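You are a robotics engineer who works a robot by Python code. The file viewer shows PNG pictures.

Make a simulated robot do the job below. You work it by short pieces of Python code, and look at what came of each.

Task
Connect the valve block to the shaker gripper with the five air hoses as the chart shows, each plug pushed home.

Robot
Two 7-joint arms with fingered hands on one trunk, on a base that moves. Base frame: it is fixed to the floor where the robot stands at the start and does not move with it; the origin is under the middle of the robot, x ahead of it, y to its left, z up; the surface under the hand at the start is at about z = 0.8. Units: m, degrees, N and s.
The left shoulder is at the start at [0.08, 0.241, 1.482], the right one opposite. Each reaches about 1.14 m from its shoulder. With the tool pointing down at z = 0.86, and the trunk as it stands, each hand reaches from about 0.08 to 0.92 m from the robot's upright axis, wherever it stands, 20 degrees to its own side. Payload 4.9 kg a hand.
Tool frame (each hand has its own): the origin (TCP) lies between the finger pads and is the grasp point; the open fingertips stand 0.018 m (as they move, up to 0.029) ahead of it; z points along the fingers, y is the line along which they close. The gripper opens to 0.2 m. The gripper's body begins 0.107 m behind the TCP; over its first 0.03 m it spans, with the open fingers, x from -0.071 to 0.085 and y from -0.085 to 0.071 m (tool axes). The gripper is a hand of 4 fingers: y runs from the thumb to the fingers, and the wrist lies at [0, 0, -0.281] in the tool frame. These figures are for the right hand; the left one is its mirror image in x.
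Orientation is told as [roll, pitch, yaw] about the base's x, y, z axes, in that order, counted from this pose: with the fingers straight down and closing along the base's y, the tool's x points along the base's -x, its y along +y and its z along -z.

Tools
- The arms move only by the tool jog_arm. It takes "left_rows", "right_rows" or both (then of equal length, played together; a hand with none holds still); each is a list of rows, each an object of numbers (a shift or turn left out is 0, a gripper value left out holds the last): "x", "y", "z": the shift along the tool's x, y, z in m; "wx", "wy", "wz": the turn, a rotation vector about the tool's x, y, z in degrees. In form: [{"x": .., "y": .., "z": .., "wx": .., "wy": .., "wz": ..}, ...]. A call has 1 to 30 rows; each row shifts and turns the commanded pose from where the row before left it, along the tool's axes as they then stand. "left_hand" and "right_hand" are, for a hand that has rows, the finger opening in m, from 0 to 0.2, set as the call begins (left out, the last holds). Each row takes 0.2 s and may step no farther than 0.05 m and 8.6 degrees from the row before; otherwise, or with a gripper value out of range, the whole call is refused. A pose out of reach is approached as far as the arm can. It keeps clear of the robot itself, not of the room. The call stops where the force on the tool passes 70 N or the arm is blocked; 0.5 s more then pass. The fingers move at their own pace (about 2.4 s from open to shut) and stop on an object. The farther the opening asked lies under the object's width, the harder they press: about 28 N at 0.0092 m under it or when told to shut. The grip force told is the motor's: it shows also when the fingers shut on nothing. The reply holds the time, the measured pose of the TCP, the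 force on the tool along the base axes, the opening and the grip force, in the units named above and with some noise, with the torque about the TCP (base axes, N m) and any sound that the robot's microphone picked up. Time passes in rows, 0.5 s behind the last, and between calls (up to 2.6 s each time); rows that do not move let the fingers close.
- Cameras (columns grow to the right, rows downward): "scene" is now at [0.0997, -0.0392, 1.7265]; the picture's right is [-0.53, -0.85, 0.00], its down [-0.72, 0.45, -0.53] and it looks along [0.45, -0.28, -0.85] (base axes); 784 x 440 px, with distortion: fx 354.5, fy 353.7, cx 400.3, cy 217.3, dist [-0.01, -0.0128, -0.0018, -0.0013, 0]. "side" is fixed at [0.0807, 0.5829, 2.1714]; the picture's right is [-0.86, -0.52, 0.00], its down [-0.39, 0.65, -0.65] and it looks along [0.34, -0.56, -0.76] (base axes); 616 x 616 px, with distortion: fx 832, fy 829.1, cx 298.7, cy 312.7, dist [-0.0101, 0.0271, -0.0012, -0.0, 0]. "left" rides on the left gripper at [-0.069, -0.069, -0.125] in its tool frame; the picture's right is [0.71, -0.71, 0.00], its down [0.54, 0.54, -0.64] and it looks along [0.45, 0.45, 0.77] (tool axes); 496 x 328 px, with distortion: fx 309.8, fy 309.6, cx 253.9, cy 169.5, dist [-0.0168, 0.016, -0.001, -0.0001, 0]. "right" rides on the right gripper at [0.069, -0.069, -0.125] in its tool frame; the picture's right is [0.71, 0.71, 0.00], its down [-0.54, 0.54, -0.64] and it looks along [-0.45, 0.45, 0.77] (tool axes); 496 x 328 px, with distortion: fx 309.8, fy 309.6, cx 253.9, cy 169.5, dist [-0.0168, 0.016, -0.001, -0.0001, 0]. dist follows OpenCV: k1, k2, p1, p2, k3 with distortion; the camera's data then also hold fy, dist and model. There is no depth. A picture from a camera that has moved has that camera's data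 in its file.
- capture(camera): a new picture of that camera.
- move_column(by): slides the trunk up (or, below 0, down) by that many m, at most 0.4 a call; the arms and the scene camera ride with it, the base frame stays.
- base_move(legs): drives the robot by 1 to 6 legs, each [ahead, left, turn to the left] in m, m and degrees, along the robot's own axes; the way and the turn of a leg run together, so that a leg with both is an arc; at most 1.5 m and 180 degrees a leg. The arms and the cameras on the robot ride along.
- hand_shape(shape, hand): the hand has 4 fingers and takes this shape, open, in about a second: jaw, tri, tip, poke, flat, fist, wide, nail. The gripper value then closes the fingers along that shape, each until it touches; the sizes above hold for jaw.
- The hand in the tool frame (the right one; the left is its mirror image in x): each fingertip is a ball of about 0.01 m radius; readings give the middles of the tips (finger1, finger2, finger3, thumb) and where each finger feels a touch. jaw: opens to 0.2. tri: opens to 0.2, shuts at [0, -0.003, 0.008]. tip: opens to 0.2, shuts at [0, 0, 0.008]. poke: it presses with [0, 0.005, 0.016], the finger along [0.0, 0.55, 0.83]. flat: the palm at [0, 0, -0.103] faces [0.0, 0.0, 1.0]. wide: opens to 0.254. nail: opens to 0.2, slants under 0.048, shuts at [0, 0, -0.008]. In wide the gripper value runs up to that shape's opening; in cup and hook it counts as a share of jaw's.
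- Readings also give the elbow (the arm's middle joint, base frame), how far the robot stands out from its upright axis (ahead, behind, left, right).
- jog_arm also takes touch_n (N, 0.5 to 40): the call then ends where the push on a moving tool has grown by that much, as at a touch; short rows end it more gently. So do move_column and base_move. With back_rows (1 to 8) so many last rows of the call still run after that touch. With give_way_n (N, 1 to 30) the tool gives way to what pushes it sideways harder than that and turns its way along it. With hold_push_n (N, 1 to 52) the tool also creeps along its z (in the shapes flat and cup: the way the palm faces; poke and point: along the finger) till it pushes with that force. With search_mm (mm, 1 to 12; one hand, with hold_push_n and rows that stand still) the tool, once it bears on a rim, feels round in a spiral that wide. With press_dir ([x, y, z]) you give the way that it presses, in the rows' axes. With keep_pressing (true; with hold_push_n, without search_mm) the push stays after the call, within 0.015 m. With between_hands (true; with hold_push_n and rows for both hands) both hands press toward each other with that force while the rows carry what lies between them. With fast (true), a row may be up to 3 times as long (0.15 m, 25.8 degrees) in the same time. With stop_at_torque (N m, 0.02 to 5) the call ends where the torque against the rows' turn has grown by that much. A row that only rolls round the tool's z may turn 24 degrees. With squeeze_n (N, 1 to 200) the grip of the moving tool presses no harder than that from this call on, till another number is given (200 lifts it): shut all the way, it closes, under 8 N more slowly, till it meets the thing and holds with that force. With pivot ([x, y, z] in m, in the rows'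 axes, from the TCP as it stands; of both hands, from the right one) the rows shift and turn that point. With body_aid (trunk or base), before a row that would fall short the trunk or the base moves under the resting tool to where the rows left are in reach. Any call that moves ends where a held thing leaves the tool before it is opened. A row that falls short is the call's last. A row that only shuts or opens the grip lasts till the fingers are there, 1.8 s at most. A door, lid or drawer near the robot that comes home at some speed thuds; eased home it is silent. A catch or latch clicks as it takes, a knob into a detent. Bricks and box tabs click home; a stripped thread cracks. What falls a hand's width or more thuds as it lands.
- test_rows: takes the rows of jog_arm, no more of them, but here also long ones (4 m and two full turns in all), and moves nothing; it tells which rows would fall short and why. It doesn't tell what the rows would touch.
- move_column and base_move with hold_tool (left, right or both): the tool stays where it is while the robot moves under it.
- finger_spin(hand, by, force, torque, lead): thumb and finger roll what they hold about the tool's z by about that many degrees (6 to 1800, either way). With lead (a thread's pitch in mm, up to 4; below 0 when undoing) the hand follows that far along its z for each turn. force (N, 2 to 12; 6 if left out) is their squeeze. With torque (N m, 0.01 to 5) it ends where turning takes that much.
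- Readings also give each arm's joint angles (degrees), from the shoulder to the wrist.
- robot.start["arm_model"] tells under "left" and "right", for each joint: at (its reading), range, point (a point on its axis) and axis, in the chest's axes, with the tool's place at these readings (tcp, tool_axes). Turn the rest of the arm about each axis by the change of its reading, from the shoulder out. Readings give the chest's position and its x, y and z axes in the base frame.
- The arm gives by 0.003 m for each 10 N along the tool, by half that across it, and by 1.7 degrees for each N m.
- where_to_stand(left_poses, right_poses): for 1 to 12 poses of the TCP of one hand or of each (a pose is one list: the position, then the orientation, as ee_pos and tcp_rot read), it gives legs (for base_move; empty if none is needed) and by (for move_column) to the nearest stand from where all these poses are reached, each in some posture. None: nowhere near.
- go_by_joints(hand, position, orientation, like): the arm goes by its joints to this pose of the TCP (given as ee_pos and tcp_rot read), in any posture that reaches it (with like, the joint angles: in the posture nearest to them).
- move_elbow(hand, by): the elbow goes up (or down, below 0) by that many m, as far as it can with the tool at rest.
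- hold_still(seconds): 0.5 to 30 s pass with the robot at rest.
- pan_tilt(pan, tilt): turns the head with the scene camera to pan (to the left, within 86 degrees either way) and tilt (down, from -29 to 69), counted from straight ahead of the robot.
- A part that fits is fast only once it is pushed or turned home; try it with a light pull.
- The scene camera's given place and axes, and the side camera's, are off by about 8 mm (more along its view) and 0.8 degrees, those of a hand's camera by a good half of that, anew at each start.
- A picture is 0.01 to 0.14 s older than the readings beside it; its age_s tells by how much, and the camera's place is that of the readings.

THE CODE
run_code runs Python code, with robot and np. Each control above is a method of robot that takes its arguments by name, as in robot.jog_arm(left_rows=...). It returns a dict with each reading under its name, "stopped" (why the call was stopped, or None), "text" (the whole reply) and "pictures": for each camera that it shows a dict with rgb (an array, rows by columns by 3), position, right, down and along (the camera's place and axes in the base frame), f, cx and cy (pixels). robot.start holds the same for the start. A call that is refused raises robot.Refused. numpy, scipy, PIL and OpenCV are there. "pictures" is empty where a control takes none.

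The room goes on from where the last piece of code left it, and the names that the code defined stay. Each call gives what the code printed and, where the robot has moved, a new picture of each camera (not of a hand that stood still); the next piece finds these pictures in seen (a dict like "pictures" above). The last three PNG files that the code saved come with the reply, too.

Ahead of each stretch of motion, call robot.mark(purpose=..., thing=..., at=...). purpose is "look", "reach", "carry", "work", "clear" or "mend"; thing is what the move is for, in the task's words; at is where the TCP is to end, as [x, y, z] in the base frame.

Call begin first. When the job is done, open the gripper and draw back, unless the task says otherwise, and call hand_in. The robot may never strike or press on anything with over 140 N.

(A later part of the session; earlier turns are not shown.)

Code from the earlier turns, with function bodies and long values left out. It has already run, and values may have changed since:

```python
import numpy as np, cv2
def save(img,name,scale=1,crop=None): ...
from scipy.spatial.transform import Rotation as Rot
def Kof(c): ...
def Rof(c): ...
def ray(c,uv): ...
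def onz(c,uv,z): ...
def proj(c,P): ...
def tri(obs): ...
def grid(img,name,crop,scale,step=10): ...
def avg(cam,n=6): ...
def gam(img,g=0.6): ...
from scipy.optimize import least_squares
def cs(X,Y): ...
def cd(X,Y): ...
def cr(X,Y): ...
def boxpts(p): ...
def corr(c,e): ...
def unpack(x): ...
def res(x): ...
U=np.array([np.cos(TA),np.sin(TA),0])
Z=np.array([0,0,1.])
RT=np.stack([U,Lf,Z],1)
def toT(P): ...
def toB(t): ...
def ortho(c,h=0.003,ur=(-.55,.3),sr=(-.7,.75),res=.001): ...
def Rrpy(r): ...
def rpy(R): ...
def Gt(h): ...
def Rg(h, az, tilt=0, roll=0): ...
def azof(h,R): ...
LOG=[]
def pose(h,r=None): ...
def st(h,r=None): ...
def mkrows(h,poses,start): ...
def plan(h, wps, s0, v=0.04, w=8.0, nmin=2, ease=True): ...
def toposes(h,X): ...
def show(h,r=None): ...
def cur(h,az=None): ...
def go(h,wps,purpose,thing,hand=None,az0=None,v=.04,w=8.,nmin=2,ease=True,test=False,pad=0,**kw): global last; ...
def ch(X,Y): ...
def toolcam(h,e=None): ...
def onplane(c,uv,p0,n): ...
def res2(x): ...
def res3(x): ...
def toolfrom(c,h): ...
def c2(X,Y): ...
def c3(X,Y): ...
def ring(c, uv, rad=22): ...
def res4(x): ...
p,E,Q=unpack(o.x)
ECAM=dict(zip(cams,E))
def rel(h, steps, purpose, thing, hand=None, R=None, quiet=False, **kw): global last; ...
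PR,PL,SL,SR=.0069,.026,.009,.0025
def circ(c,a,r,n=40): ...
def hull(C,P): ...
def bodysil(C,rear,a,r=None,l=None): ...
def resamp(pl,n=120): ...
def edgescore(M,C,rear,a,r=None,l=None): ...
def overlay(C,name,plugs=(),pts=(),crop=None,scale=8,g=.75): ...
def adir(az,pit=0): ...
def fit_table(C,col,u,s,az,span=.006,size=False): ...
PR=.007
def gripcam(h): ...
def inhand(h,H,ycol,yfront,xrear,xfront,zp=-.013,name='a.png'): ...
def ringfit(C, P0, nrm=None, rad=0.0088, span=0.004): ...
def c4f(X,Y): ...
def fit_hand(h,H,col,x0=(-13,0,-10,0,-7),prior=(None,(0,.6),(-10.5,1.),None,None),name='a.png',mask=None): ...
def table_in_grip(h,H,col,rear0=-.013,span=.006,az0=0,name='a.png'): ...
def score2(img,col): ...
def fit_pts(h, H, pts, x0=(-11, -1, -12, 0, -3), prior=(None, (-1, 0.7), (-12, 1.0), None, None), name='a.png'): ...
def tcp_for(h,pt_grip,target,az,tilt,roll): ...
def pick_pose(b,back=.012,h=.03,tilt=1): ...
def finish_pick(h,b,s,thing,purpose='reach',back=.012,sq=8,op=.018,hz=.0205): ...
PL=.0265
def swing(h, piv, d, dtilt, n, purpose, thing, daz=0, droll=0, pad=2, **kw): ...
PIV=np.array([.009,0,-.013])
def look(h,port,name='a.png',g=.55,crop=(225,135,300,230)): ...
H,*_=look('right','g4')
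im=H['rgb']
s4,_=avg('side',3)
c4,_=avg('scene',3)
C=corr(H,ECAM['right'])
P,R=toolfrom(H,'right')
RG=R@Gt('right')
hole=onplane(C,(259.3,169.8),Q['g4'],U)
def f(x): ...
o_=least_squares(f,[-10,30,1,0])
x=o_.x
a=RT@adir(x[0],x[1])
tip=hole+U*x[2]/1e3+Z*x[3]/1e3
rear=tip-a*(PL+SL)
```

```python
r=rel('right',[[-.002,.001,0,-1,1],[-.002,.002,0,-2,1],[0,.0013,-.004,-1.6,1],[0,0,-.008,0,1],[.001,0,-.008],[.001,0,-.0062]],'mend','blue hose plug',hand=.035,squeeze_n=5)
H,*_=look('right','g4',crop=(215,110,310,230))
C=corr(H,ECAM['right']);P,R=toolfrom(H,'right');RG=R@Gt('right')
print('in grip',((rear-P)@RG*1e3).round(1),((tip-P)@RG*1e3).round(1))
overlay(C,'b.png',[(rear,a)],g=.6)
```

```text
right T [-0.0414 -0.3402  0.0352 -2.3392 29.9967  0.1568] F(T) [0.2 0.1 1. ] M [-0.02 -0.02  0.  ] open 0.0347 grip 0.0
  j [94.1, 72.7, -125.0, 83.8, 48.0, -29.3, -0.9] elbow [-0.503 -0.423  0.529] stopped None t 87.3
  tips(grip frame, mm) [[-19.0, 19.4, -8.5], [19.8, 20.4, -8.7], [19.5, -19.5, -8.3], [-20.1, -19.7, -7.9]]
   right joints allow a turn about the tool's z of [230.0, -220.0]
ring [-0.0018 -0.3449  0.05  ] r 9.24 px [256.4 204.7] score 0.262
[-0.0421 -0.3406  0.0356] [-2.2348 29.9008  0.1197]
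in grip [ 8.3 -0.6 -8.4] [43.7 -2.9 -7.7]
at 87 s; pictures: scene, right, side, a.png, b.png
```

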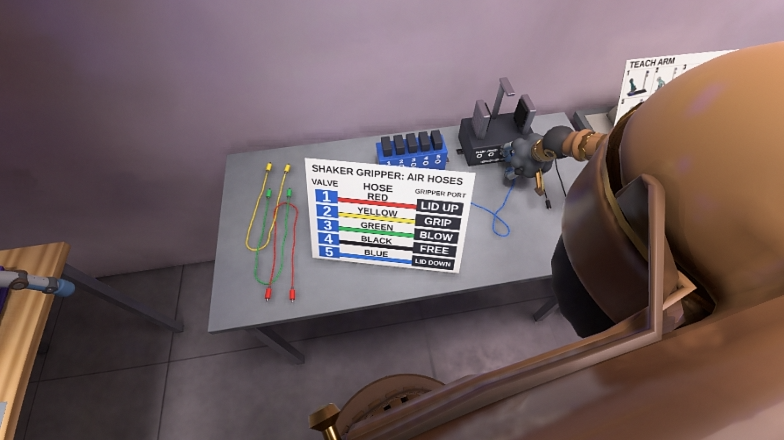

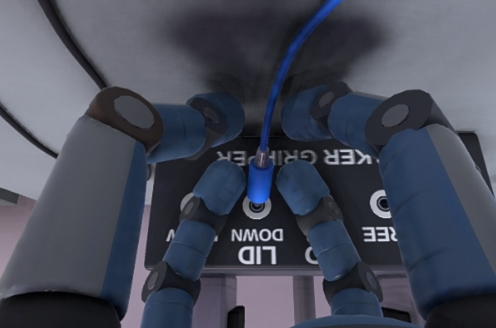

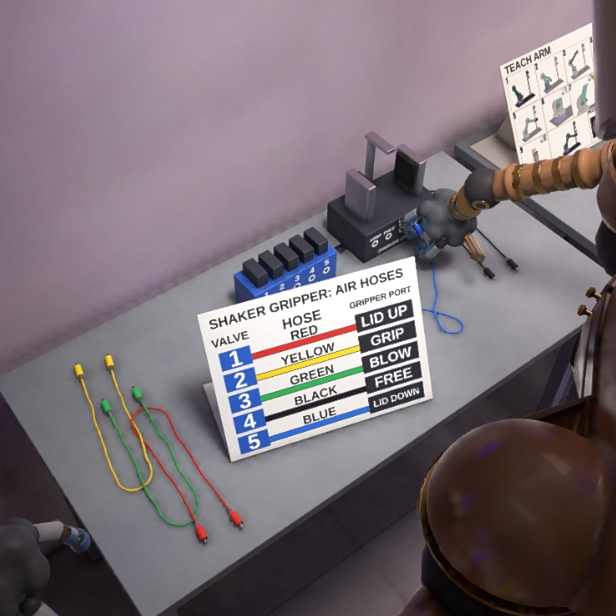

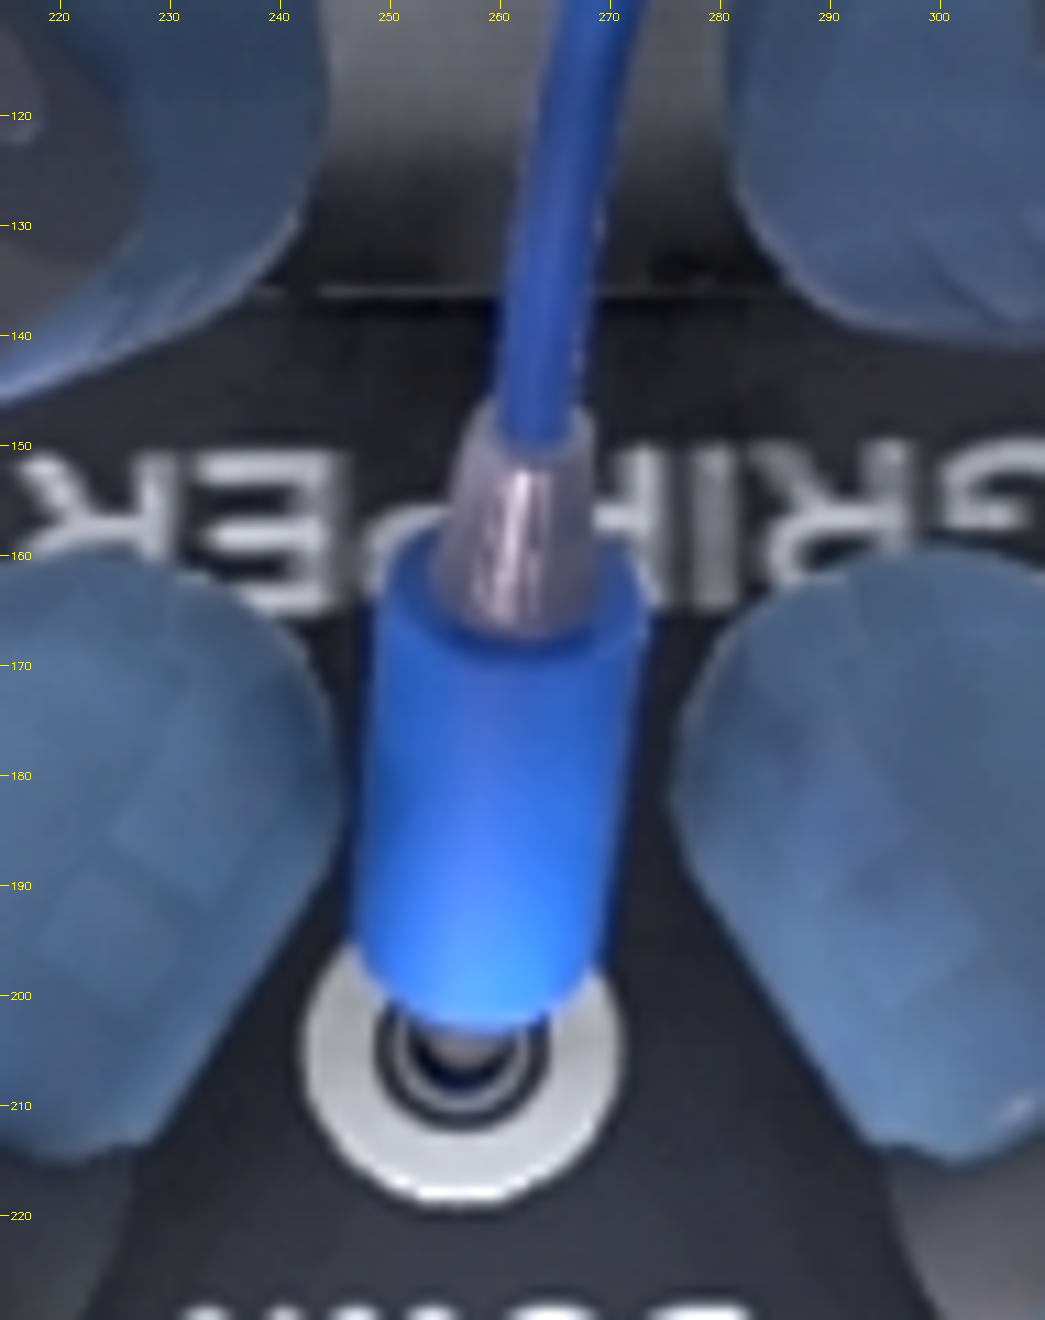

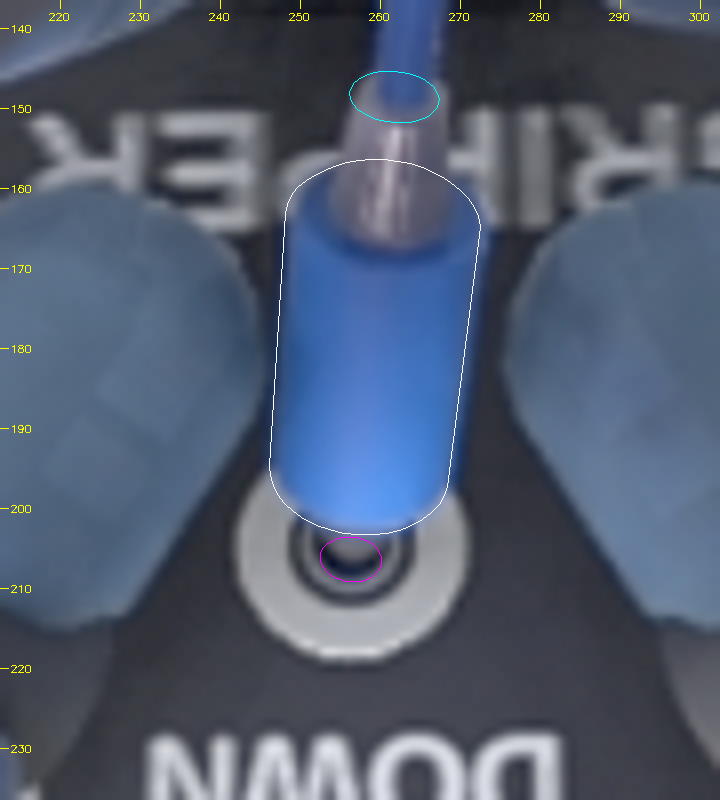

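```python
r=rel('right',[[0,-.0005,-.0003],[0,0,0]],'mend','blue hose plug',hand=.018,squeeze_n=6)
H,*_=look('right','g4',crop=(215,110,310,230))
```

```text
right T [-0.0406 -0.3397  0.0359 -2.3392 29.9967  0.1568] F(T) [-0.7 -0.1 -1.2] M [ 0.01 -0.01  0.04] open 0.023 grip 5.9
  j [94.1, 72.7, -125.0, 83.7, 48.0, -29.3, -0.9] elbow [-0.506 -0.427  0.529] stopped None t 89.0
  tips(grip frame, mm) [[-10.7, 10.0, -4.4], [9.5, 13.9, -6.6], [10.8, -15.3, -7.5], [-11.5, -12.2, -6.6]]
   right_touch [[0.0078, -0.004, 0.0029], [-0.0019, 0.0111, 0.0065], [-0.0124, 0.0037, 0.0054], [0.004, -0.0094, 0.0039]]
   right joints allow a turn about the tool's z of [230.0, -220.0]
ring [-0.0018 -0.3446  0.0499] r 9.24 px [256.3 205.6] score 0.289
[-0.0432 -0.3402  0.0352] [-2.2707 29.9396  0.166 ]
at 89 s; pictures: scene, right, side, a.png
```

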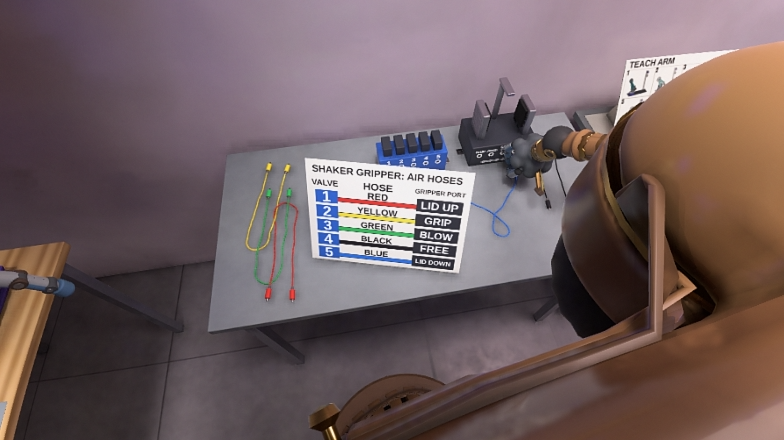

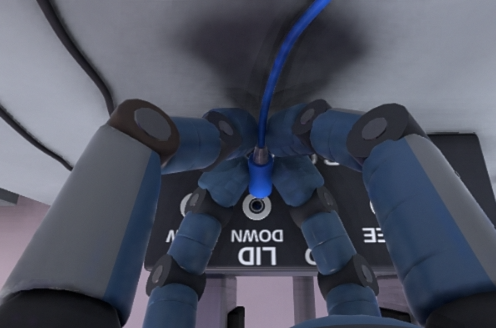

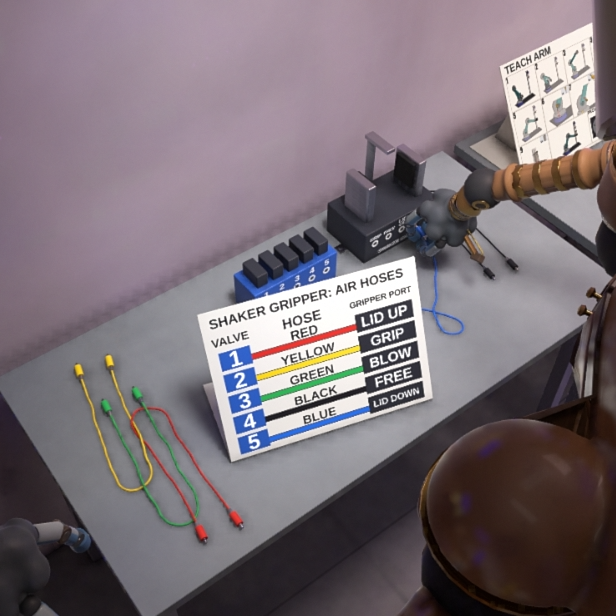

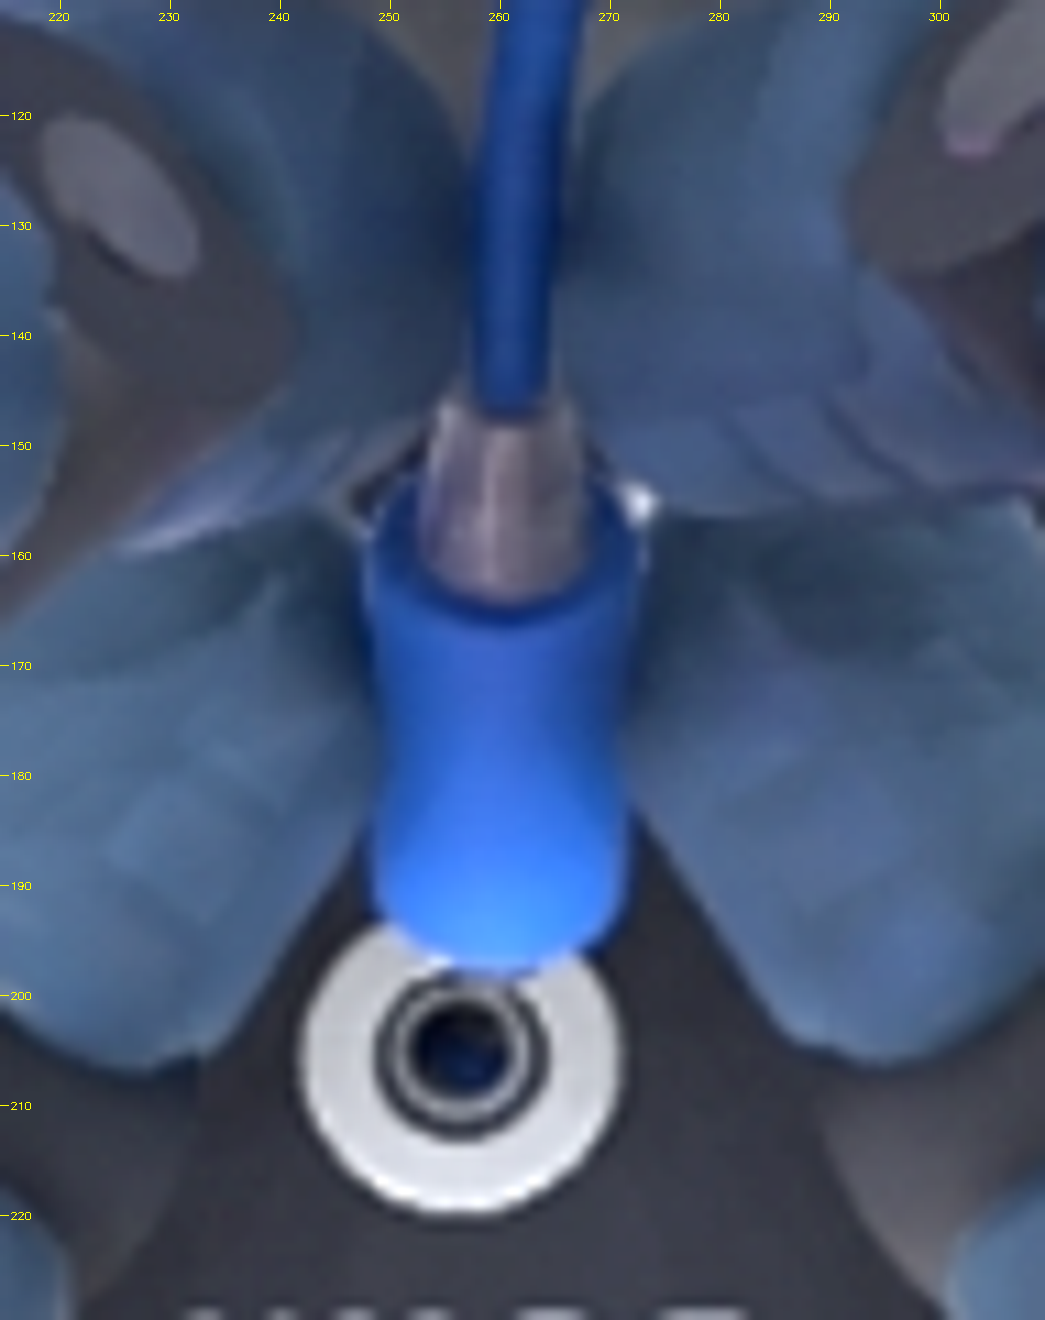

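```python
rear,ax=inhand('right',H,164.3,198.6,260.4,259.9,-.0062)
rear2,ax2=inhand('right',H,167.6,203.4,261.2,257.6,-.0083,None)
```

```text
in hand: rear [ 3.2 -0.7 -5.8] yaw,pitch [-0.1 -3.5] tip [38.6 -0.7 -8. ]
in hand: rear [ 8.2 -0.2 -8.5] yaw,pitch [-4.3  1.9] tip [43.6 -2.8 -7.3]
at 89 s; pictures: a.png
```

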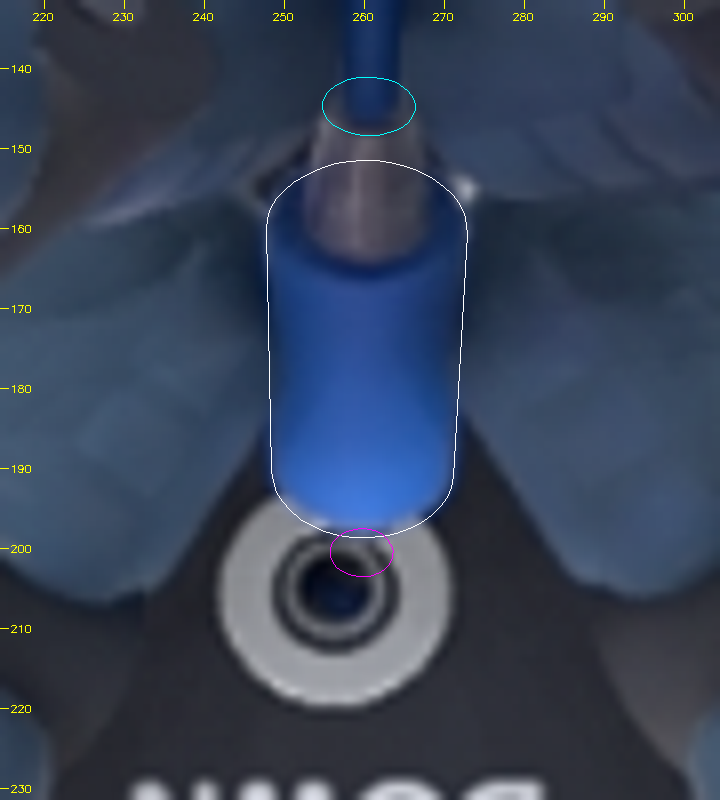

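```python
TIP=np.array([.038,-.0007,-.0103])
r=swing('right',TIP,[.001,-.0022,.0042],0,2,'work','blue hose plug into LID DOWN',daz=2.3,pad=0,quiet=True)
r=rel('right',[[.002,0,0],[.0018,0,0],[0,0,0],[0,0,0]],'work','blue hose plug into LID DOWN')
H,*_=look('right','g4',crop=(215,110,310,230))
```

```text
right T [-0.0357 -0.3436  0.0389 -0.239  29.9259  0.086 ] F(T) [-2.1  0.2 -0.7] M [-0.02 -0.04 -0.03] open 0.0203 grip 6.1
  j [92.8, 74.4, -126.3, 82.5, 52.1, -26.8, -4.4] elbow [-0.494 -0.426  0.539] stopped None t 90.8
  tips(grip frame, mm) [[-10.7, 10.0, -4.4], [9.1, 14.9, -6.5], [10.8, -15.3, -7.5], [-11.2, -11.7, -6.6]]
   right_mean force [-1.7, 0.45, -0.42]
   right_touch [[0.0079, -0.0037, 0.0039], [-0.002, 0.0115, 0.0056], [-0.0128, 0.0015, 0.006], [0.0041, -0.0092, 0.0039]]
   right joints allow a turn about the tool's z of [240.0, -210.0]
ring [-0.0018 -0.3458  0.0504] r 9.21 px [259.3 197.4] score 0.222
[-0.037  -0.3447  0.0395] [-0.1143 29.9372  0.0759]
at 91 s; pictures: scene, right, side, a.png
```

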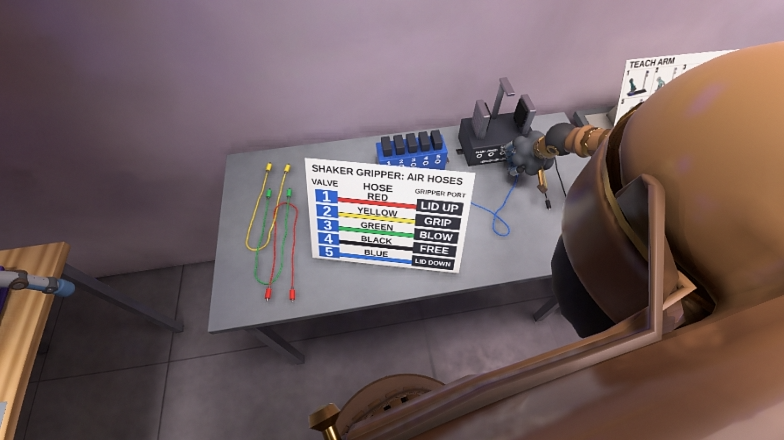

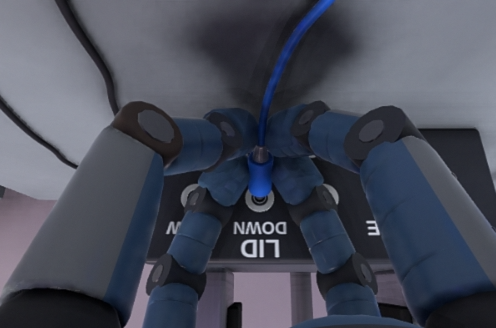

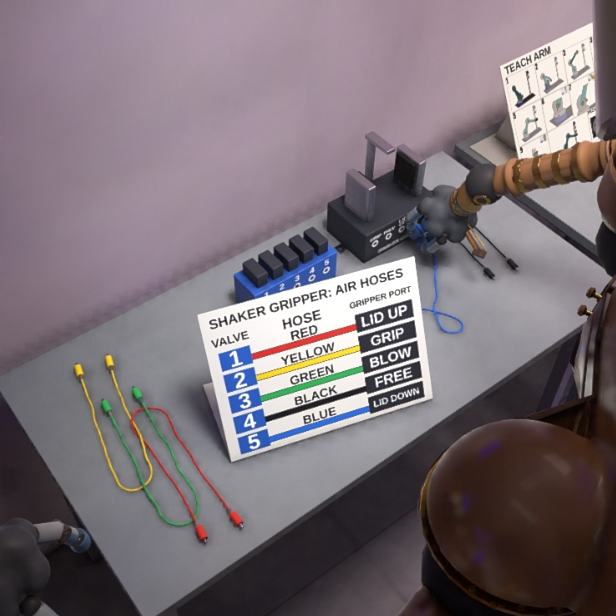

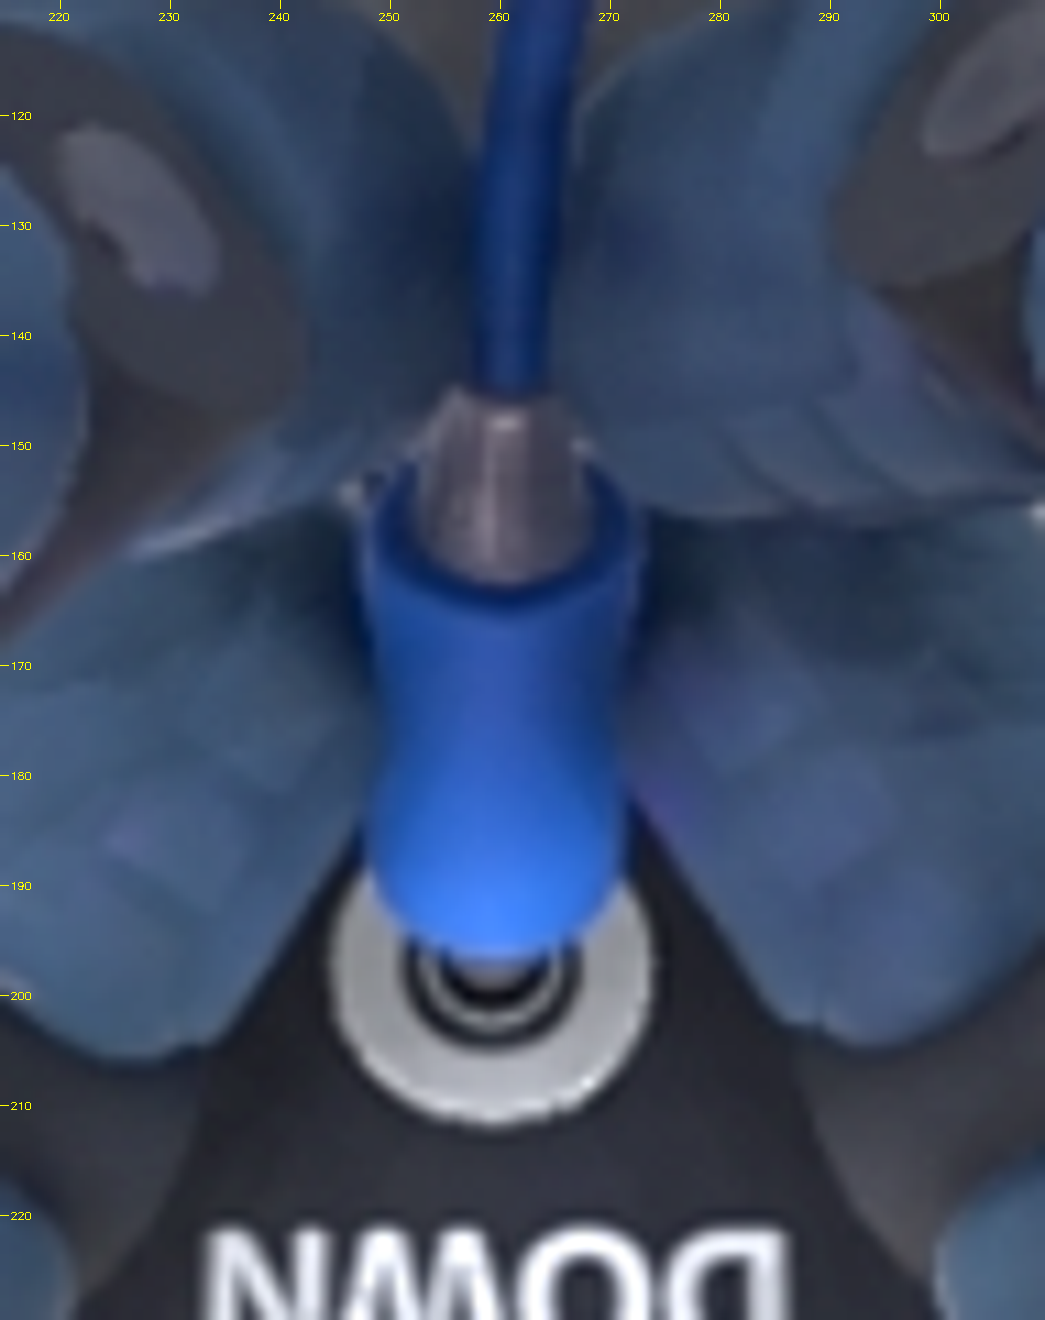

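```python
def arc(h,piv,L,phi0,phi1,dtilt,n,purpose,thing,adv=0,pad=2,**kw):
    s=st(h);Rm=lambda a:Rot.from_euler('ZYX',[a[0],-a[1],a[2]],degrees=True).as_matrix()
    p0=s[:3]+Rm(s[3:])@piv;X=[s];f=lambda ph:-L*adir(0,ph)
    for k in range(1,n+1):
        a=s[3:]+np.array([0,dtilt,0])*k/n;X.append(np.r_[p0+f(phi0+(phi1-phi0)*k/n)-f(phi0)+np.array([adv*k/n,0,0])-Rm(a)@piv,a])
    return rel(h,list(np.diff(X,axis=0))+[[0,0,0]]*pad,purpose,thing,**kw)
r=arc('right',np.array([.010,0,-.0063]),.0263,26,0,5,6,'work','blue hose plug into LID DOWN',adv=.0005)
H,*_=look('right','g4',crop=(215,110,310,230))
```

```text
right T [-0.0387 -0.3449  0.0504  0.3711 35.1509 -0.1215] F(T) [ 0.1 -0.2 -0.7] M [-0.02 -0.01 -0.04] open 0.0189 grip 4.3
  j [97.7, 71.5, -123.9, 85.5, 42.0, -25.8, -1.4] elbow [-0.528 -0.433  0.521] stopped None t 92.9
  tips(grip frame, mm) [[-10.0, 10.4, -5.7], [9.1, 14.9, -6.5], [8.8, -14.6, -7.2], [-10.3, -10.2, -5.9]]
   right_mean force [-0.05, -0.17, -0.03]
   right_touch [[0.0091, -0.0011, 0.0027], [-0.0001, 0.0097, 0.0058], [-0.0116, 0.0022, 0.005], [0.0027, -0.0081, 0.0025]]
   right joints allow a turn about the tool's z of [200.0, -230.0]
ring [-0.0018 -0.3466  0.0528] r 8.14 px [259.9 180. ] score 0.086
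[-0.038  -0.3463  0.0505] [ 0.47   35.1484 -0.3346]
at 93 s; pictures: scene, right, side, a.png
```

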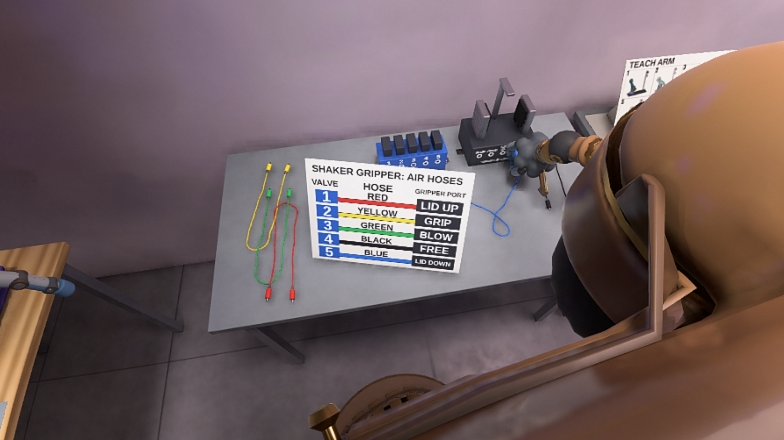

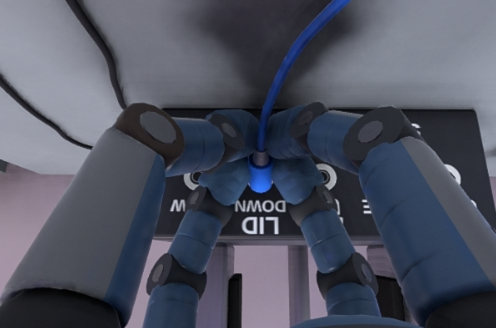

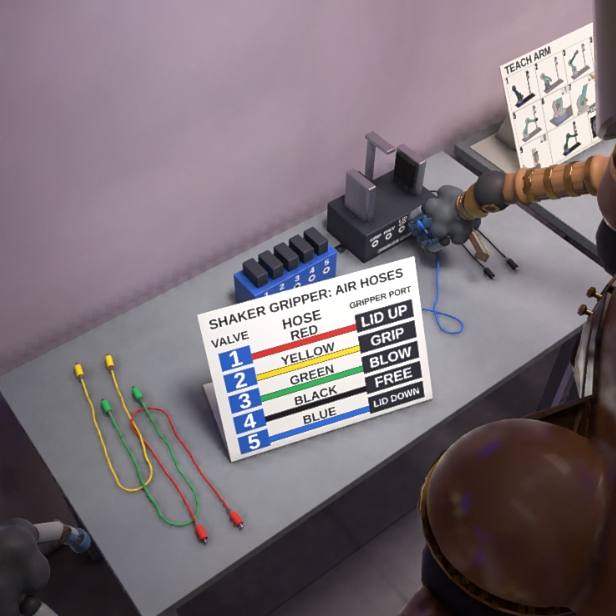

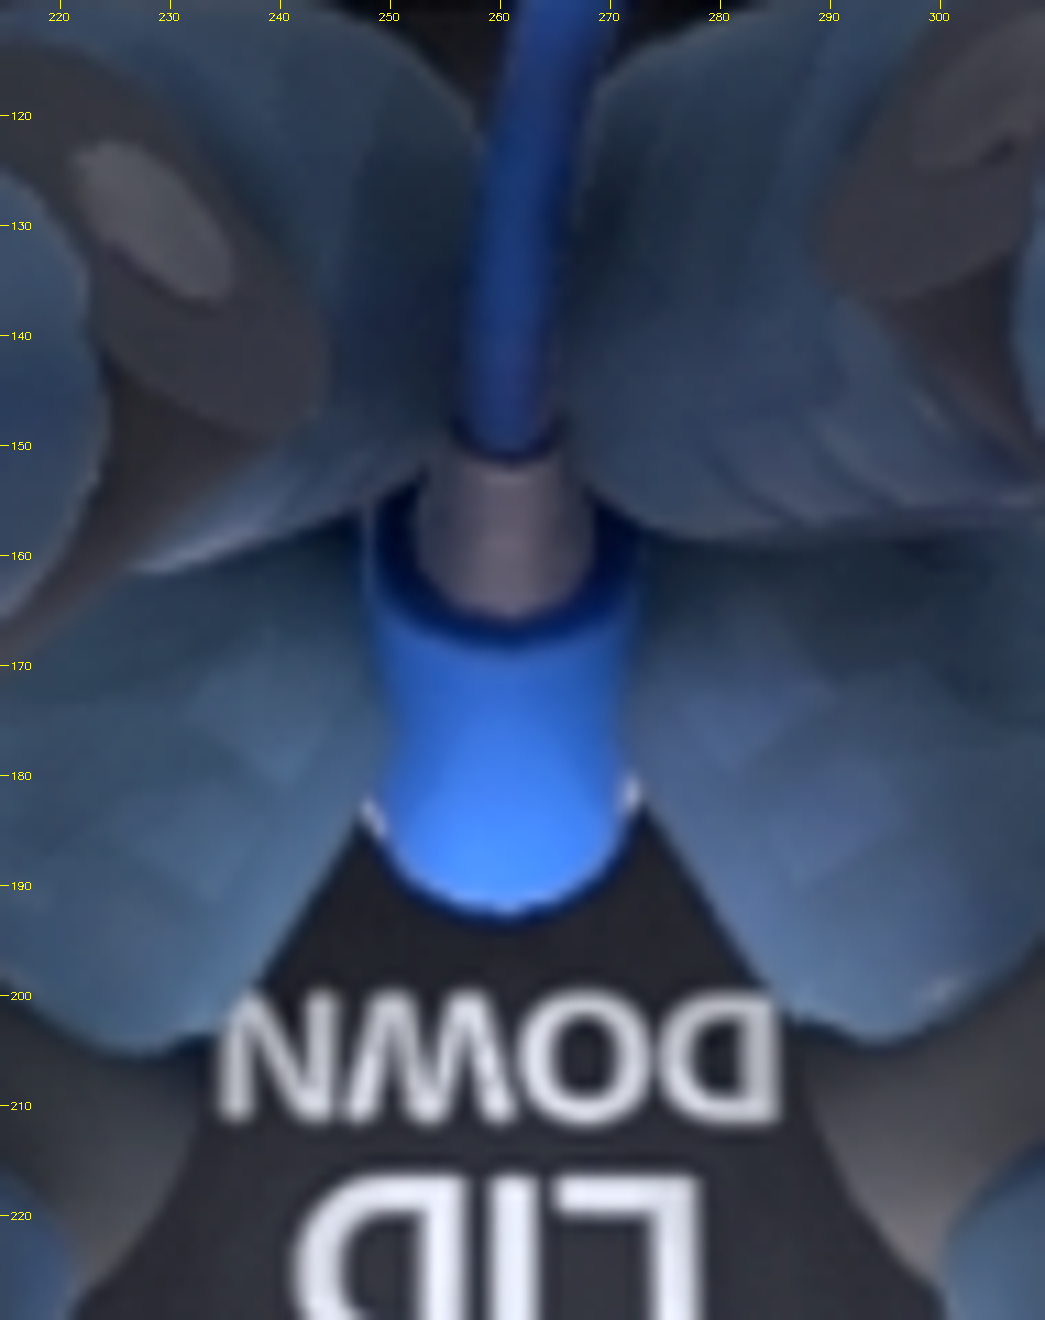

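```python
PL=.026
rear,ax=inhand('right',H,165.8,192.6,260.4,260.2,-.0062)
P,R=toolfrom(H,'right');print('tip',toT(P+R@Gt('right')@(rear+ax*(PL+.0085))),'hole',toT(onplane(corr(H,ECAM['right']),(259.8,175.8),Q['g4'],U)))
```

```text
in hand: rear [ 2.4 -0.7 -4.6] yaw,pitch [  0.4 -15.7] tip [ 36.1  -0.5 -14. ]
tip [-0.0009 -0.3465  0.0596] hole [-0.0018 -0.3467  0.05  ]
at 93 s; pictures: a.png
```

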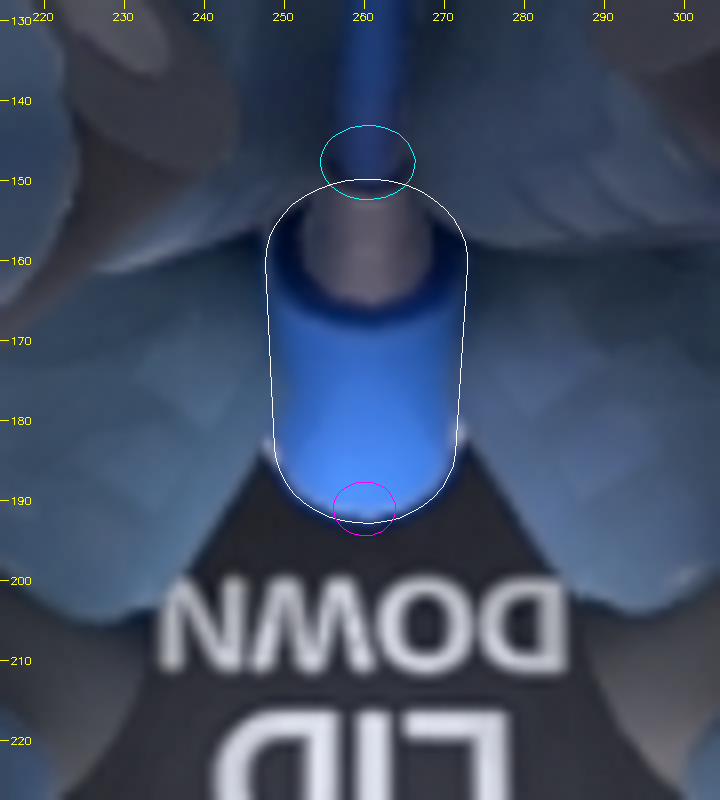

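```python
r=rel('right',[[-.001,0,-.003],[0,0,-.0053],[.002,0,0],[.002,0,0],[0,0,0],[0,0,0]],'work','blue hose plug into LID DOWN')
H,*_=look('right','g4',crop=(215,110,310,230))
```

```text
right T [-0.0357 -0.3443  0.0405  0.3711 35.1509 -0.1215] F(T) [-1.5  0.3 -1.7] M [ 0.01  0.01 -0.01] open 0.0178 grip 1.2
  j [97.1, 70.7, -124.1, 84.0, 42.0, -25.1, -1.7] elbow [-0.526 -0.43   0.518] stopped None t 94.6
  tips(grip frame, mm) [[-10.8, 11.2, -6.3], [9.1, 14.9, -6.5], [9.5, -16.1, -7.4], [-10.8, -12.4, -7.6]]
   right_mean force [-1.58, 0.63, -0.61]
   right_touch [None, [-0.0022, 0.0102, 0.0075], [-0.0113, 0.0025, 0.0075], None]
   right joints allow a turn about the tool's z of [200.0, -230.0]
ring [-0.0018 -0.3453  0.0498] r 9.16 px [260.6 190.2] score 0.233
[-0.0377 -0.3454  0.0408] [ 0.4457 35.1438 -0.254 ]
at 95 s; pictures: scene, right, side, a.png
```

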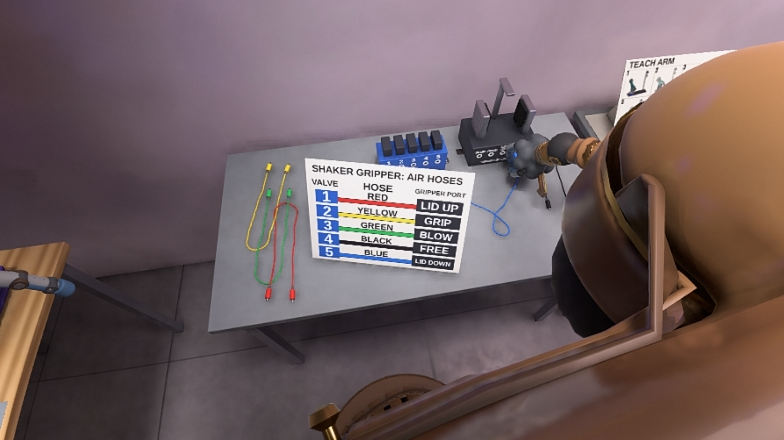

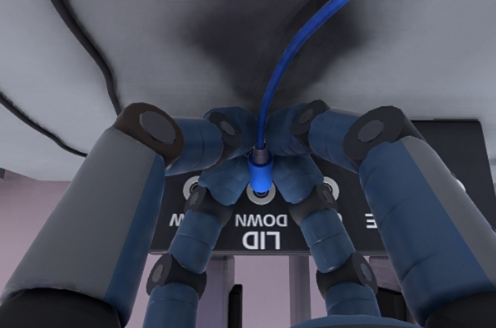

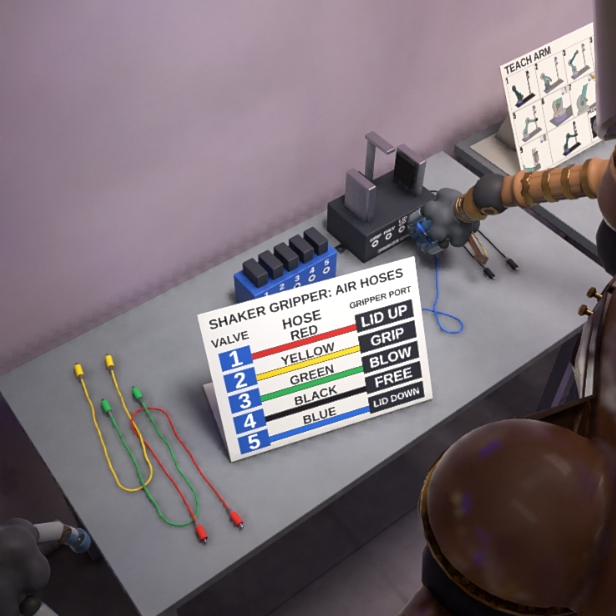

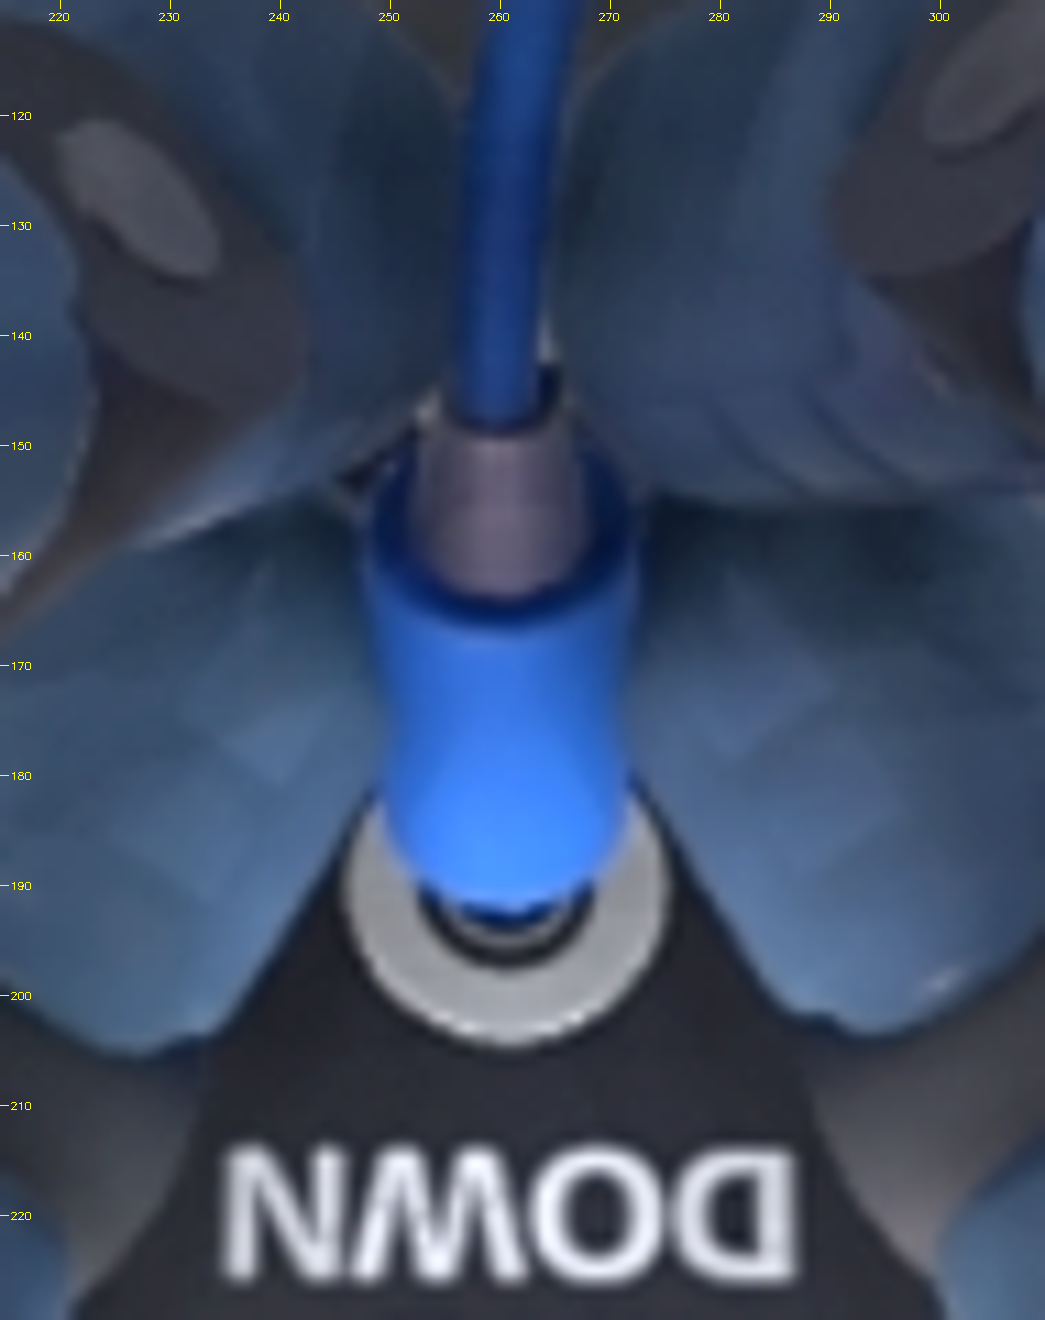

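```python
r=arc('right',np.array([.0095,0,-.0068]),.0265,21,0,1,6,'work','blue hose plug into LID DOWN',adv=.0022,hand=.01,squeeze_n=6)
H,*_=look('right','g4',crop=(215,110,310,230))
```

```text
right T [-0.0358 -0.3455  0.0511  0.3492 35.8198 -0.2454] F(T) [-3.   1.6 -1.3] M [ 0.03  0.02 -0.01] open 0.0158 grip 5.4
  j [98.0, 70.9, -123.5, 85.3, 41.1, -25.8, -1.4] elbow [-0.532 -0.43   0.515] stopped None t 96.3
  tips(grip frame, mm) [[-9.5, 8.8, -5.3], [6.6, 13.9, -6.6], [7.6, -14.8, -6.7], [-9.0, -9.4, -5.9]]
   right_mean force [-2.65, 1.12, -1.48]
   right_touch [[0.0071, 0.0026, 0.0055], [0.0016, 0.0079, 0.0066], [-0.0111, 0.0008, 0.0062], [-0.0011, -0.0068, 0.0049]]
   right joints allow a turn about the tool's z of [200.0, -240.0]
ring [-0.0018 -0.3449  0.0514] r 7.79 px [261.4 177.1] score 0.136
[-0.0375 -0.3455  0.0505] [ 0.5532 35.7018 -0.4547]
at 96 s; pictures: scene, right, side, a.png
```

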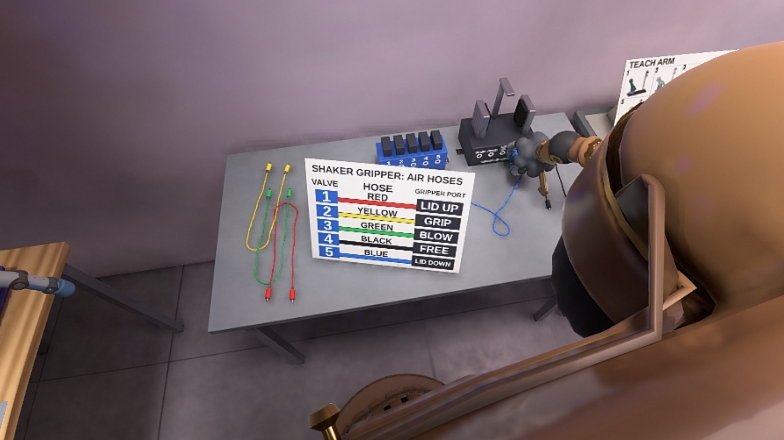

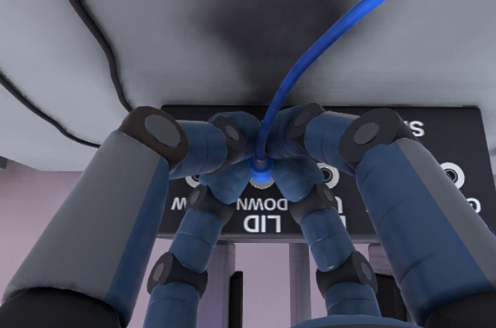

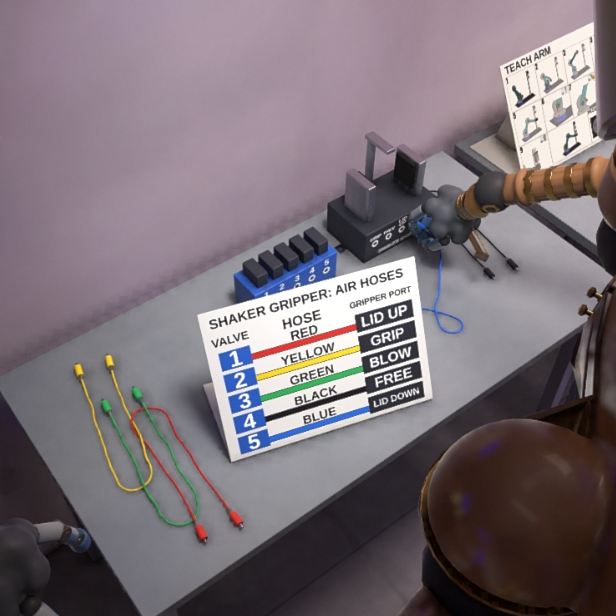

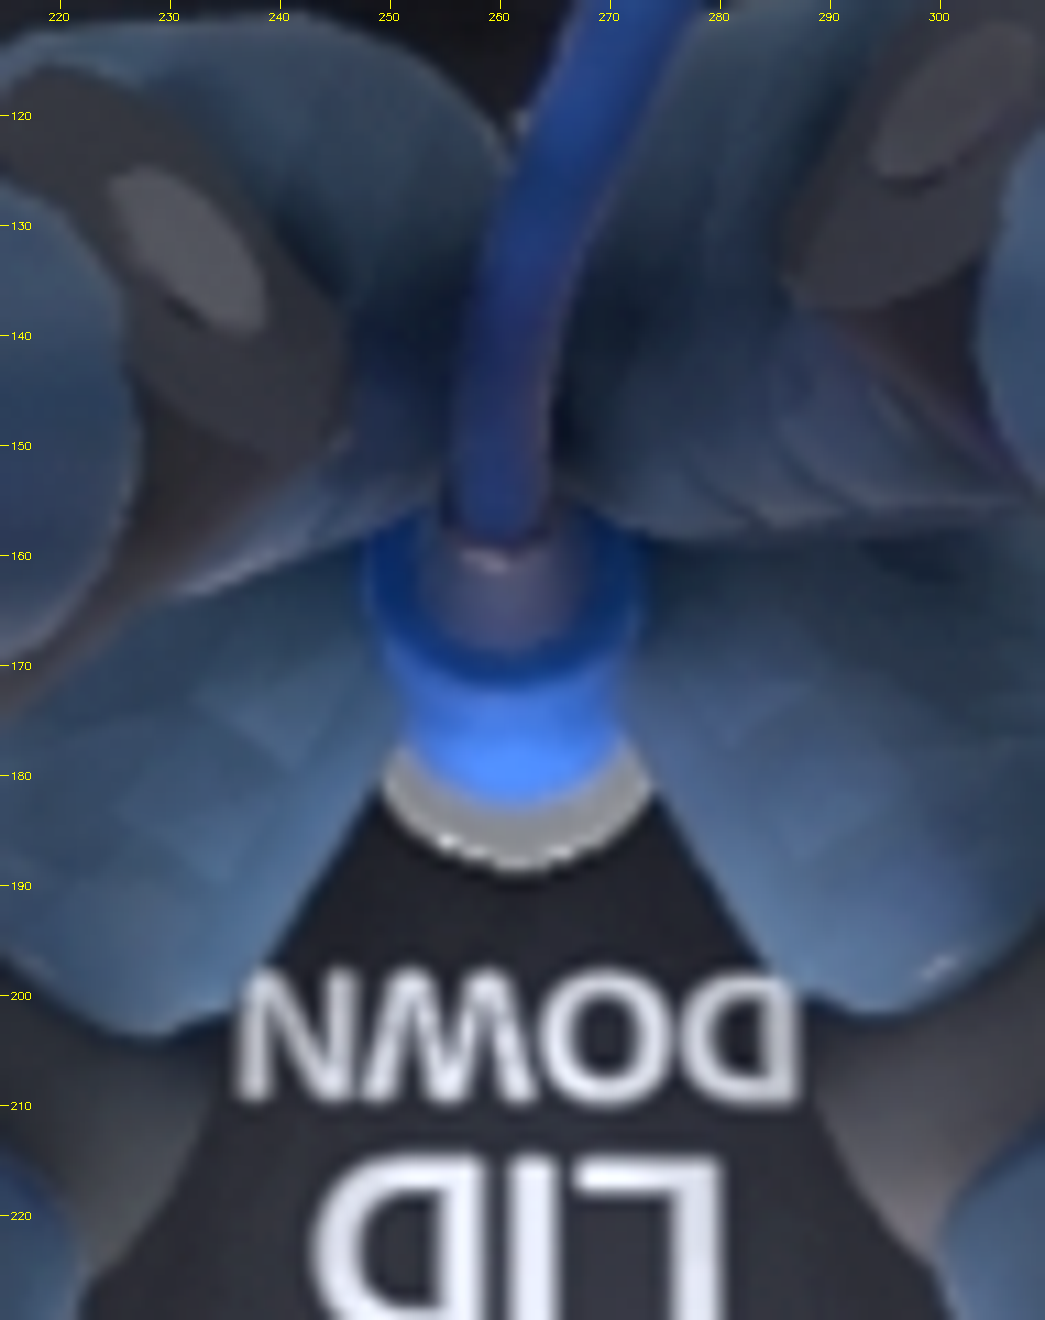

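```python
r=rel('right',[[.002,0,0],[.002,0,0],[0,0,0],[0,0,0]],'work','blue hose plug into LID DOWN',squeeze_n=9)
H,*_=look('right','g4',crop=(215,110,310,230));print(r['text'][-300:])
```

```text
right T [-0.034  -0.345   0.0508  0.5042 35.7412 -0.482 ] F(T) [-6.2  0.5 -0.6] M [-0.02  0.01  0.01] open 0.0156 grip 8.7
  j [97.6, 70.9, -123.4, 84.9, 41.4, -25.7, -1.5] elbow [-0.529 -0.432  0.519] stopped None t 97.3
  tips(grip frame, mm) [[-9.3, 7.3, -5.2], [6.6, 13.8, -7.2], [7.5, -14.1, -7.0], [-9.0, -9.4, -5.9]]
   right_mean force [-5.07, 2.51, -0.91]
   right_touch [[0.006, 0.0022, 0.0044], [0.0006, 0.0096, 0.0059], [-0.0091, -0.0007, 0.006], [-0.0023, -0.0067, 0.0055]]
   right joints allow a turn about the tool's z of [200.0, -240.0]
ring [-0.0018 -0.3455  0.0514] r 8.31 px [261.8 175.2] score 0.128
[-0.0339 -0.3462  0.0508] [ 0.4725 35.8186 -0.4188]
00.0, -240.0]
trunk travel left (down, up): [-0.502, 0.338]
robot x, y, heading: [-0.0008, 0.0011, -0.1]
stands out: [0.707, 0.3, 0.753, 0.823]
chest position: [0.0044, -0.0009, 1.4853]
chest axes: [[1.0, -0.0002, -0.0022], [0.0002, 1.0, 0.0005], [0.0022, -0.0005, 1.0]]
head pan, tilt: [-31.9, 57.7]
at 97 s; pictures: scene, side, a.png
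```

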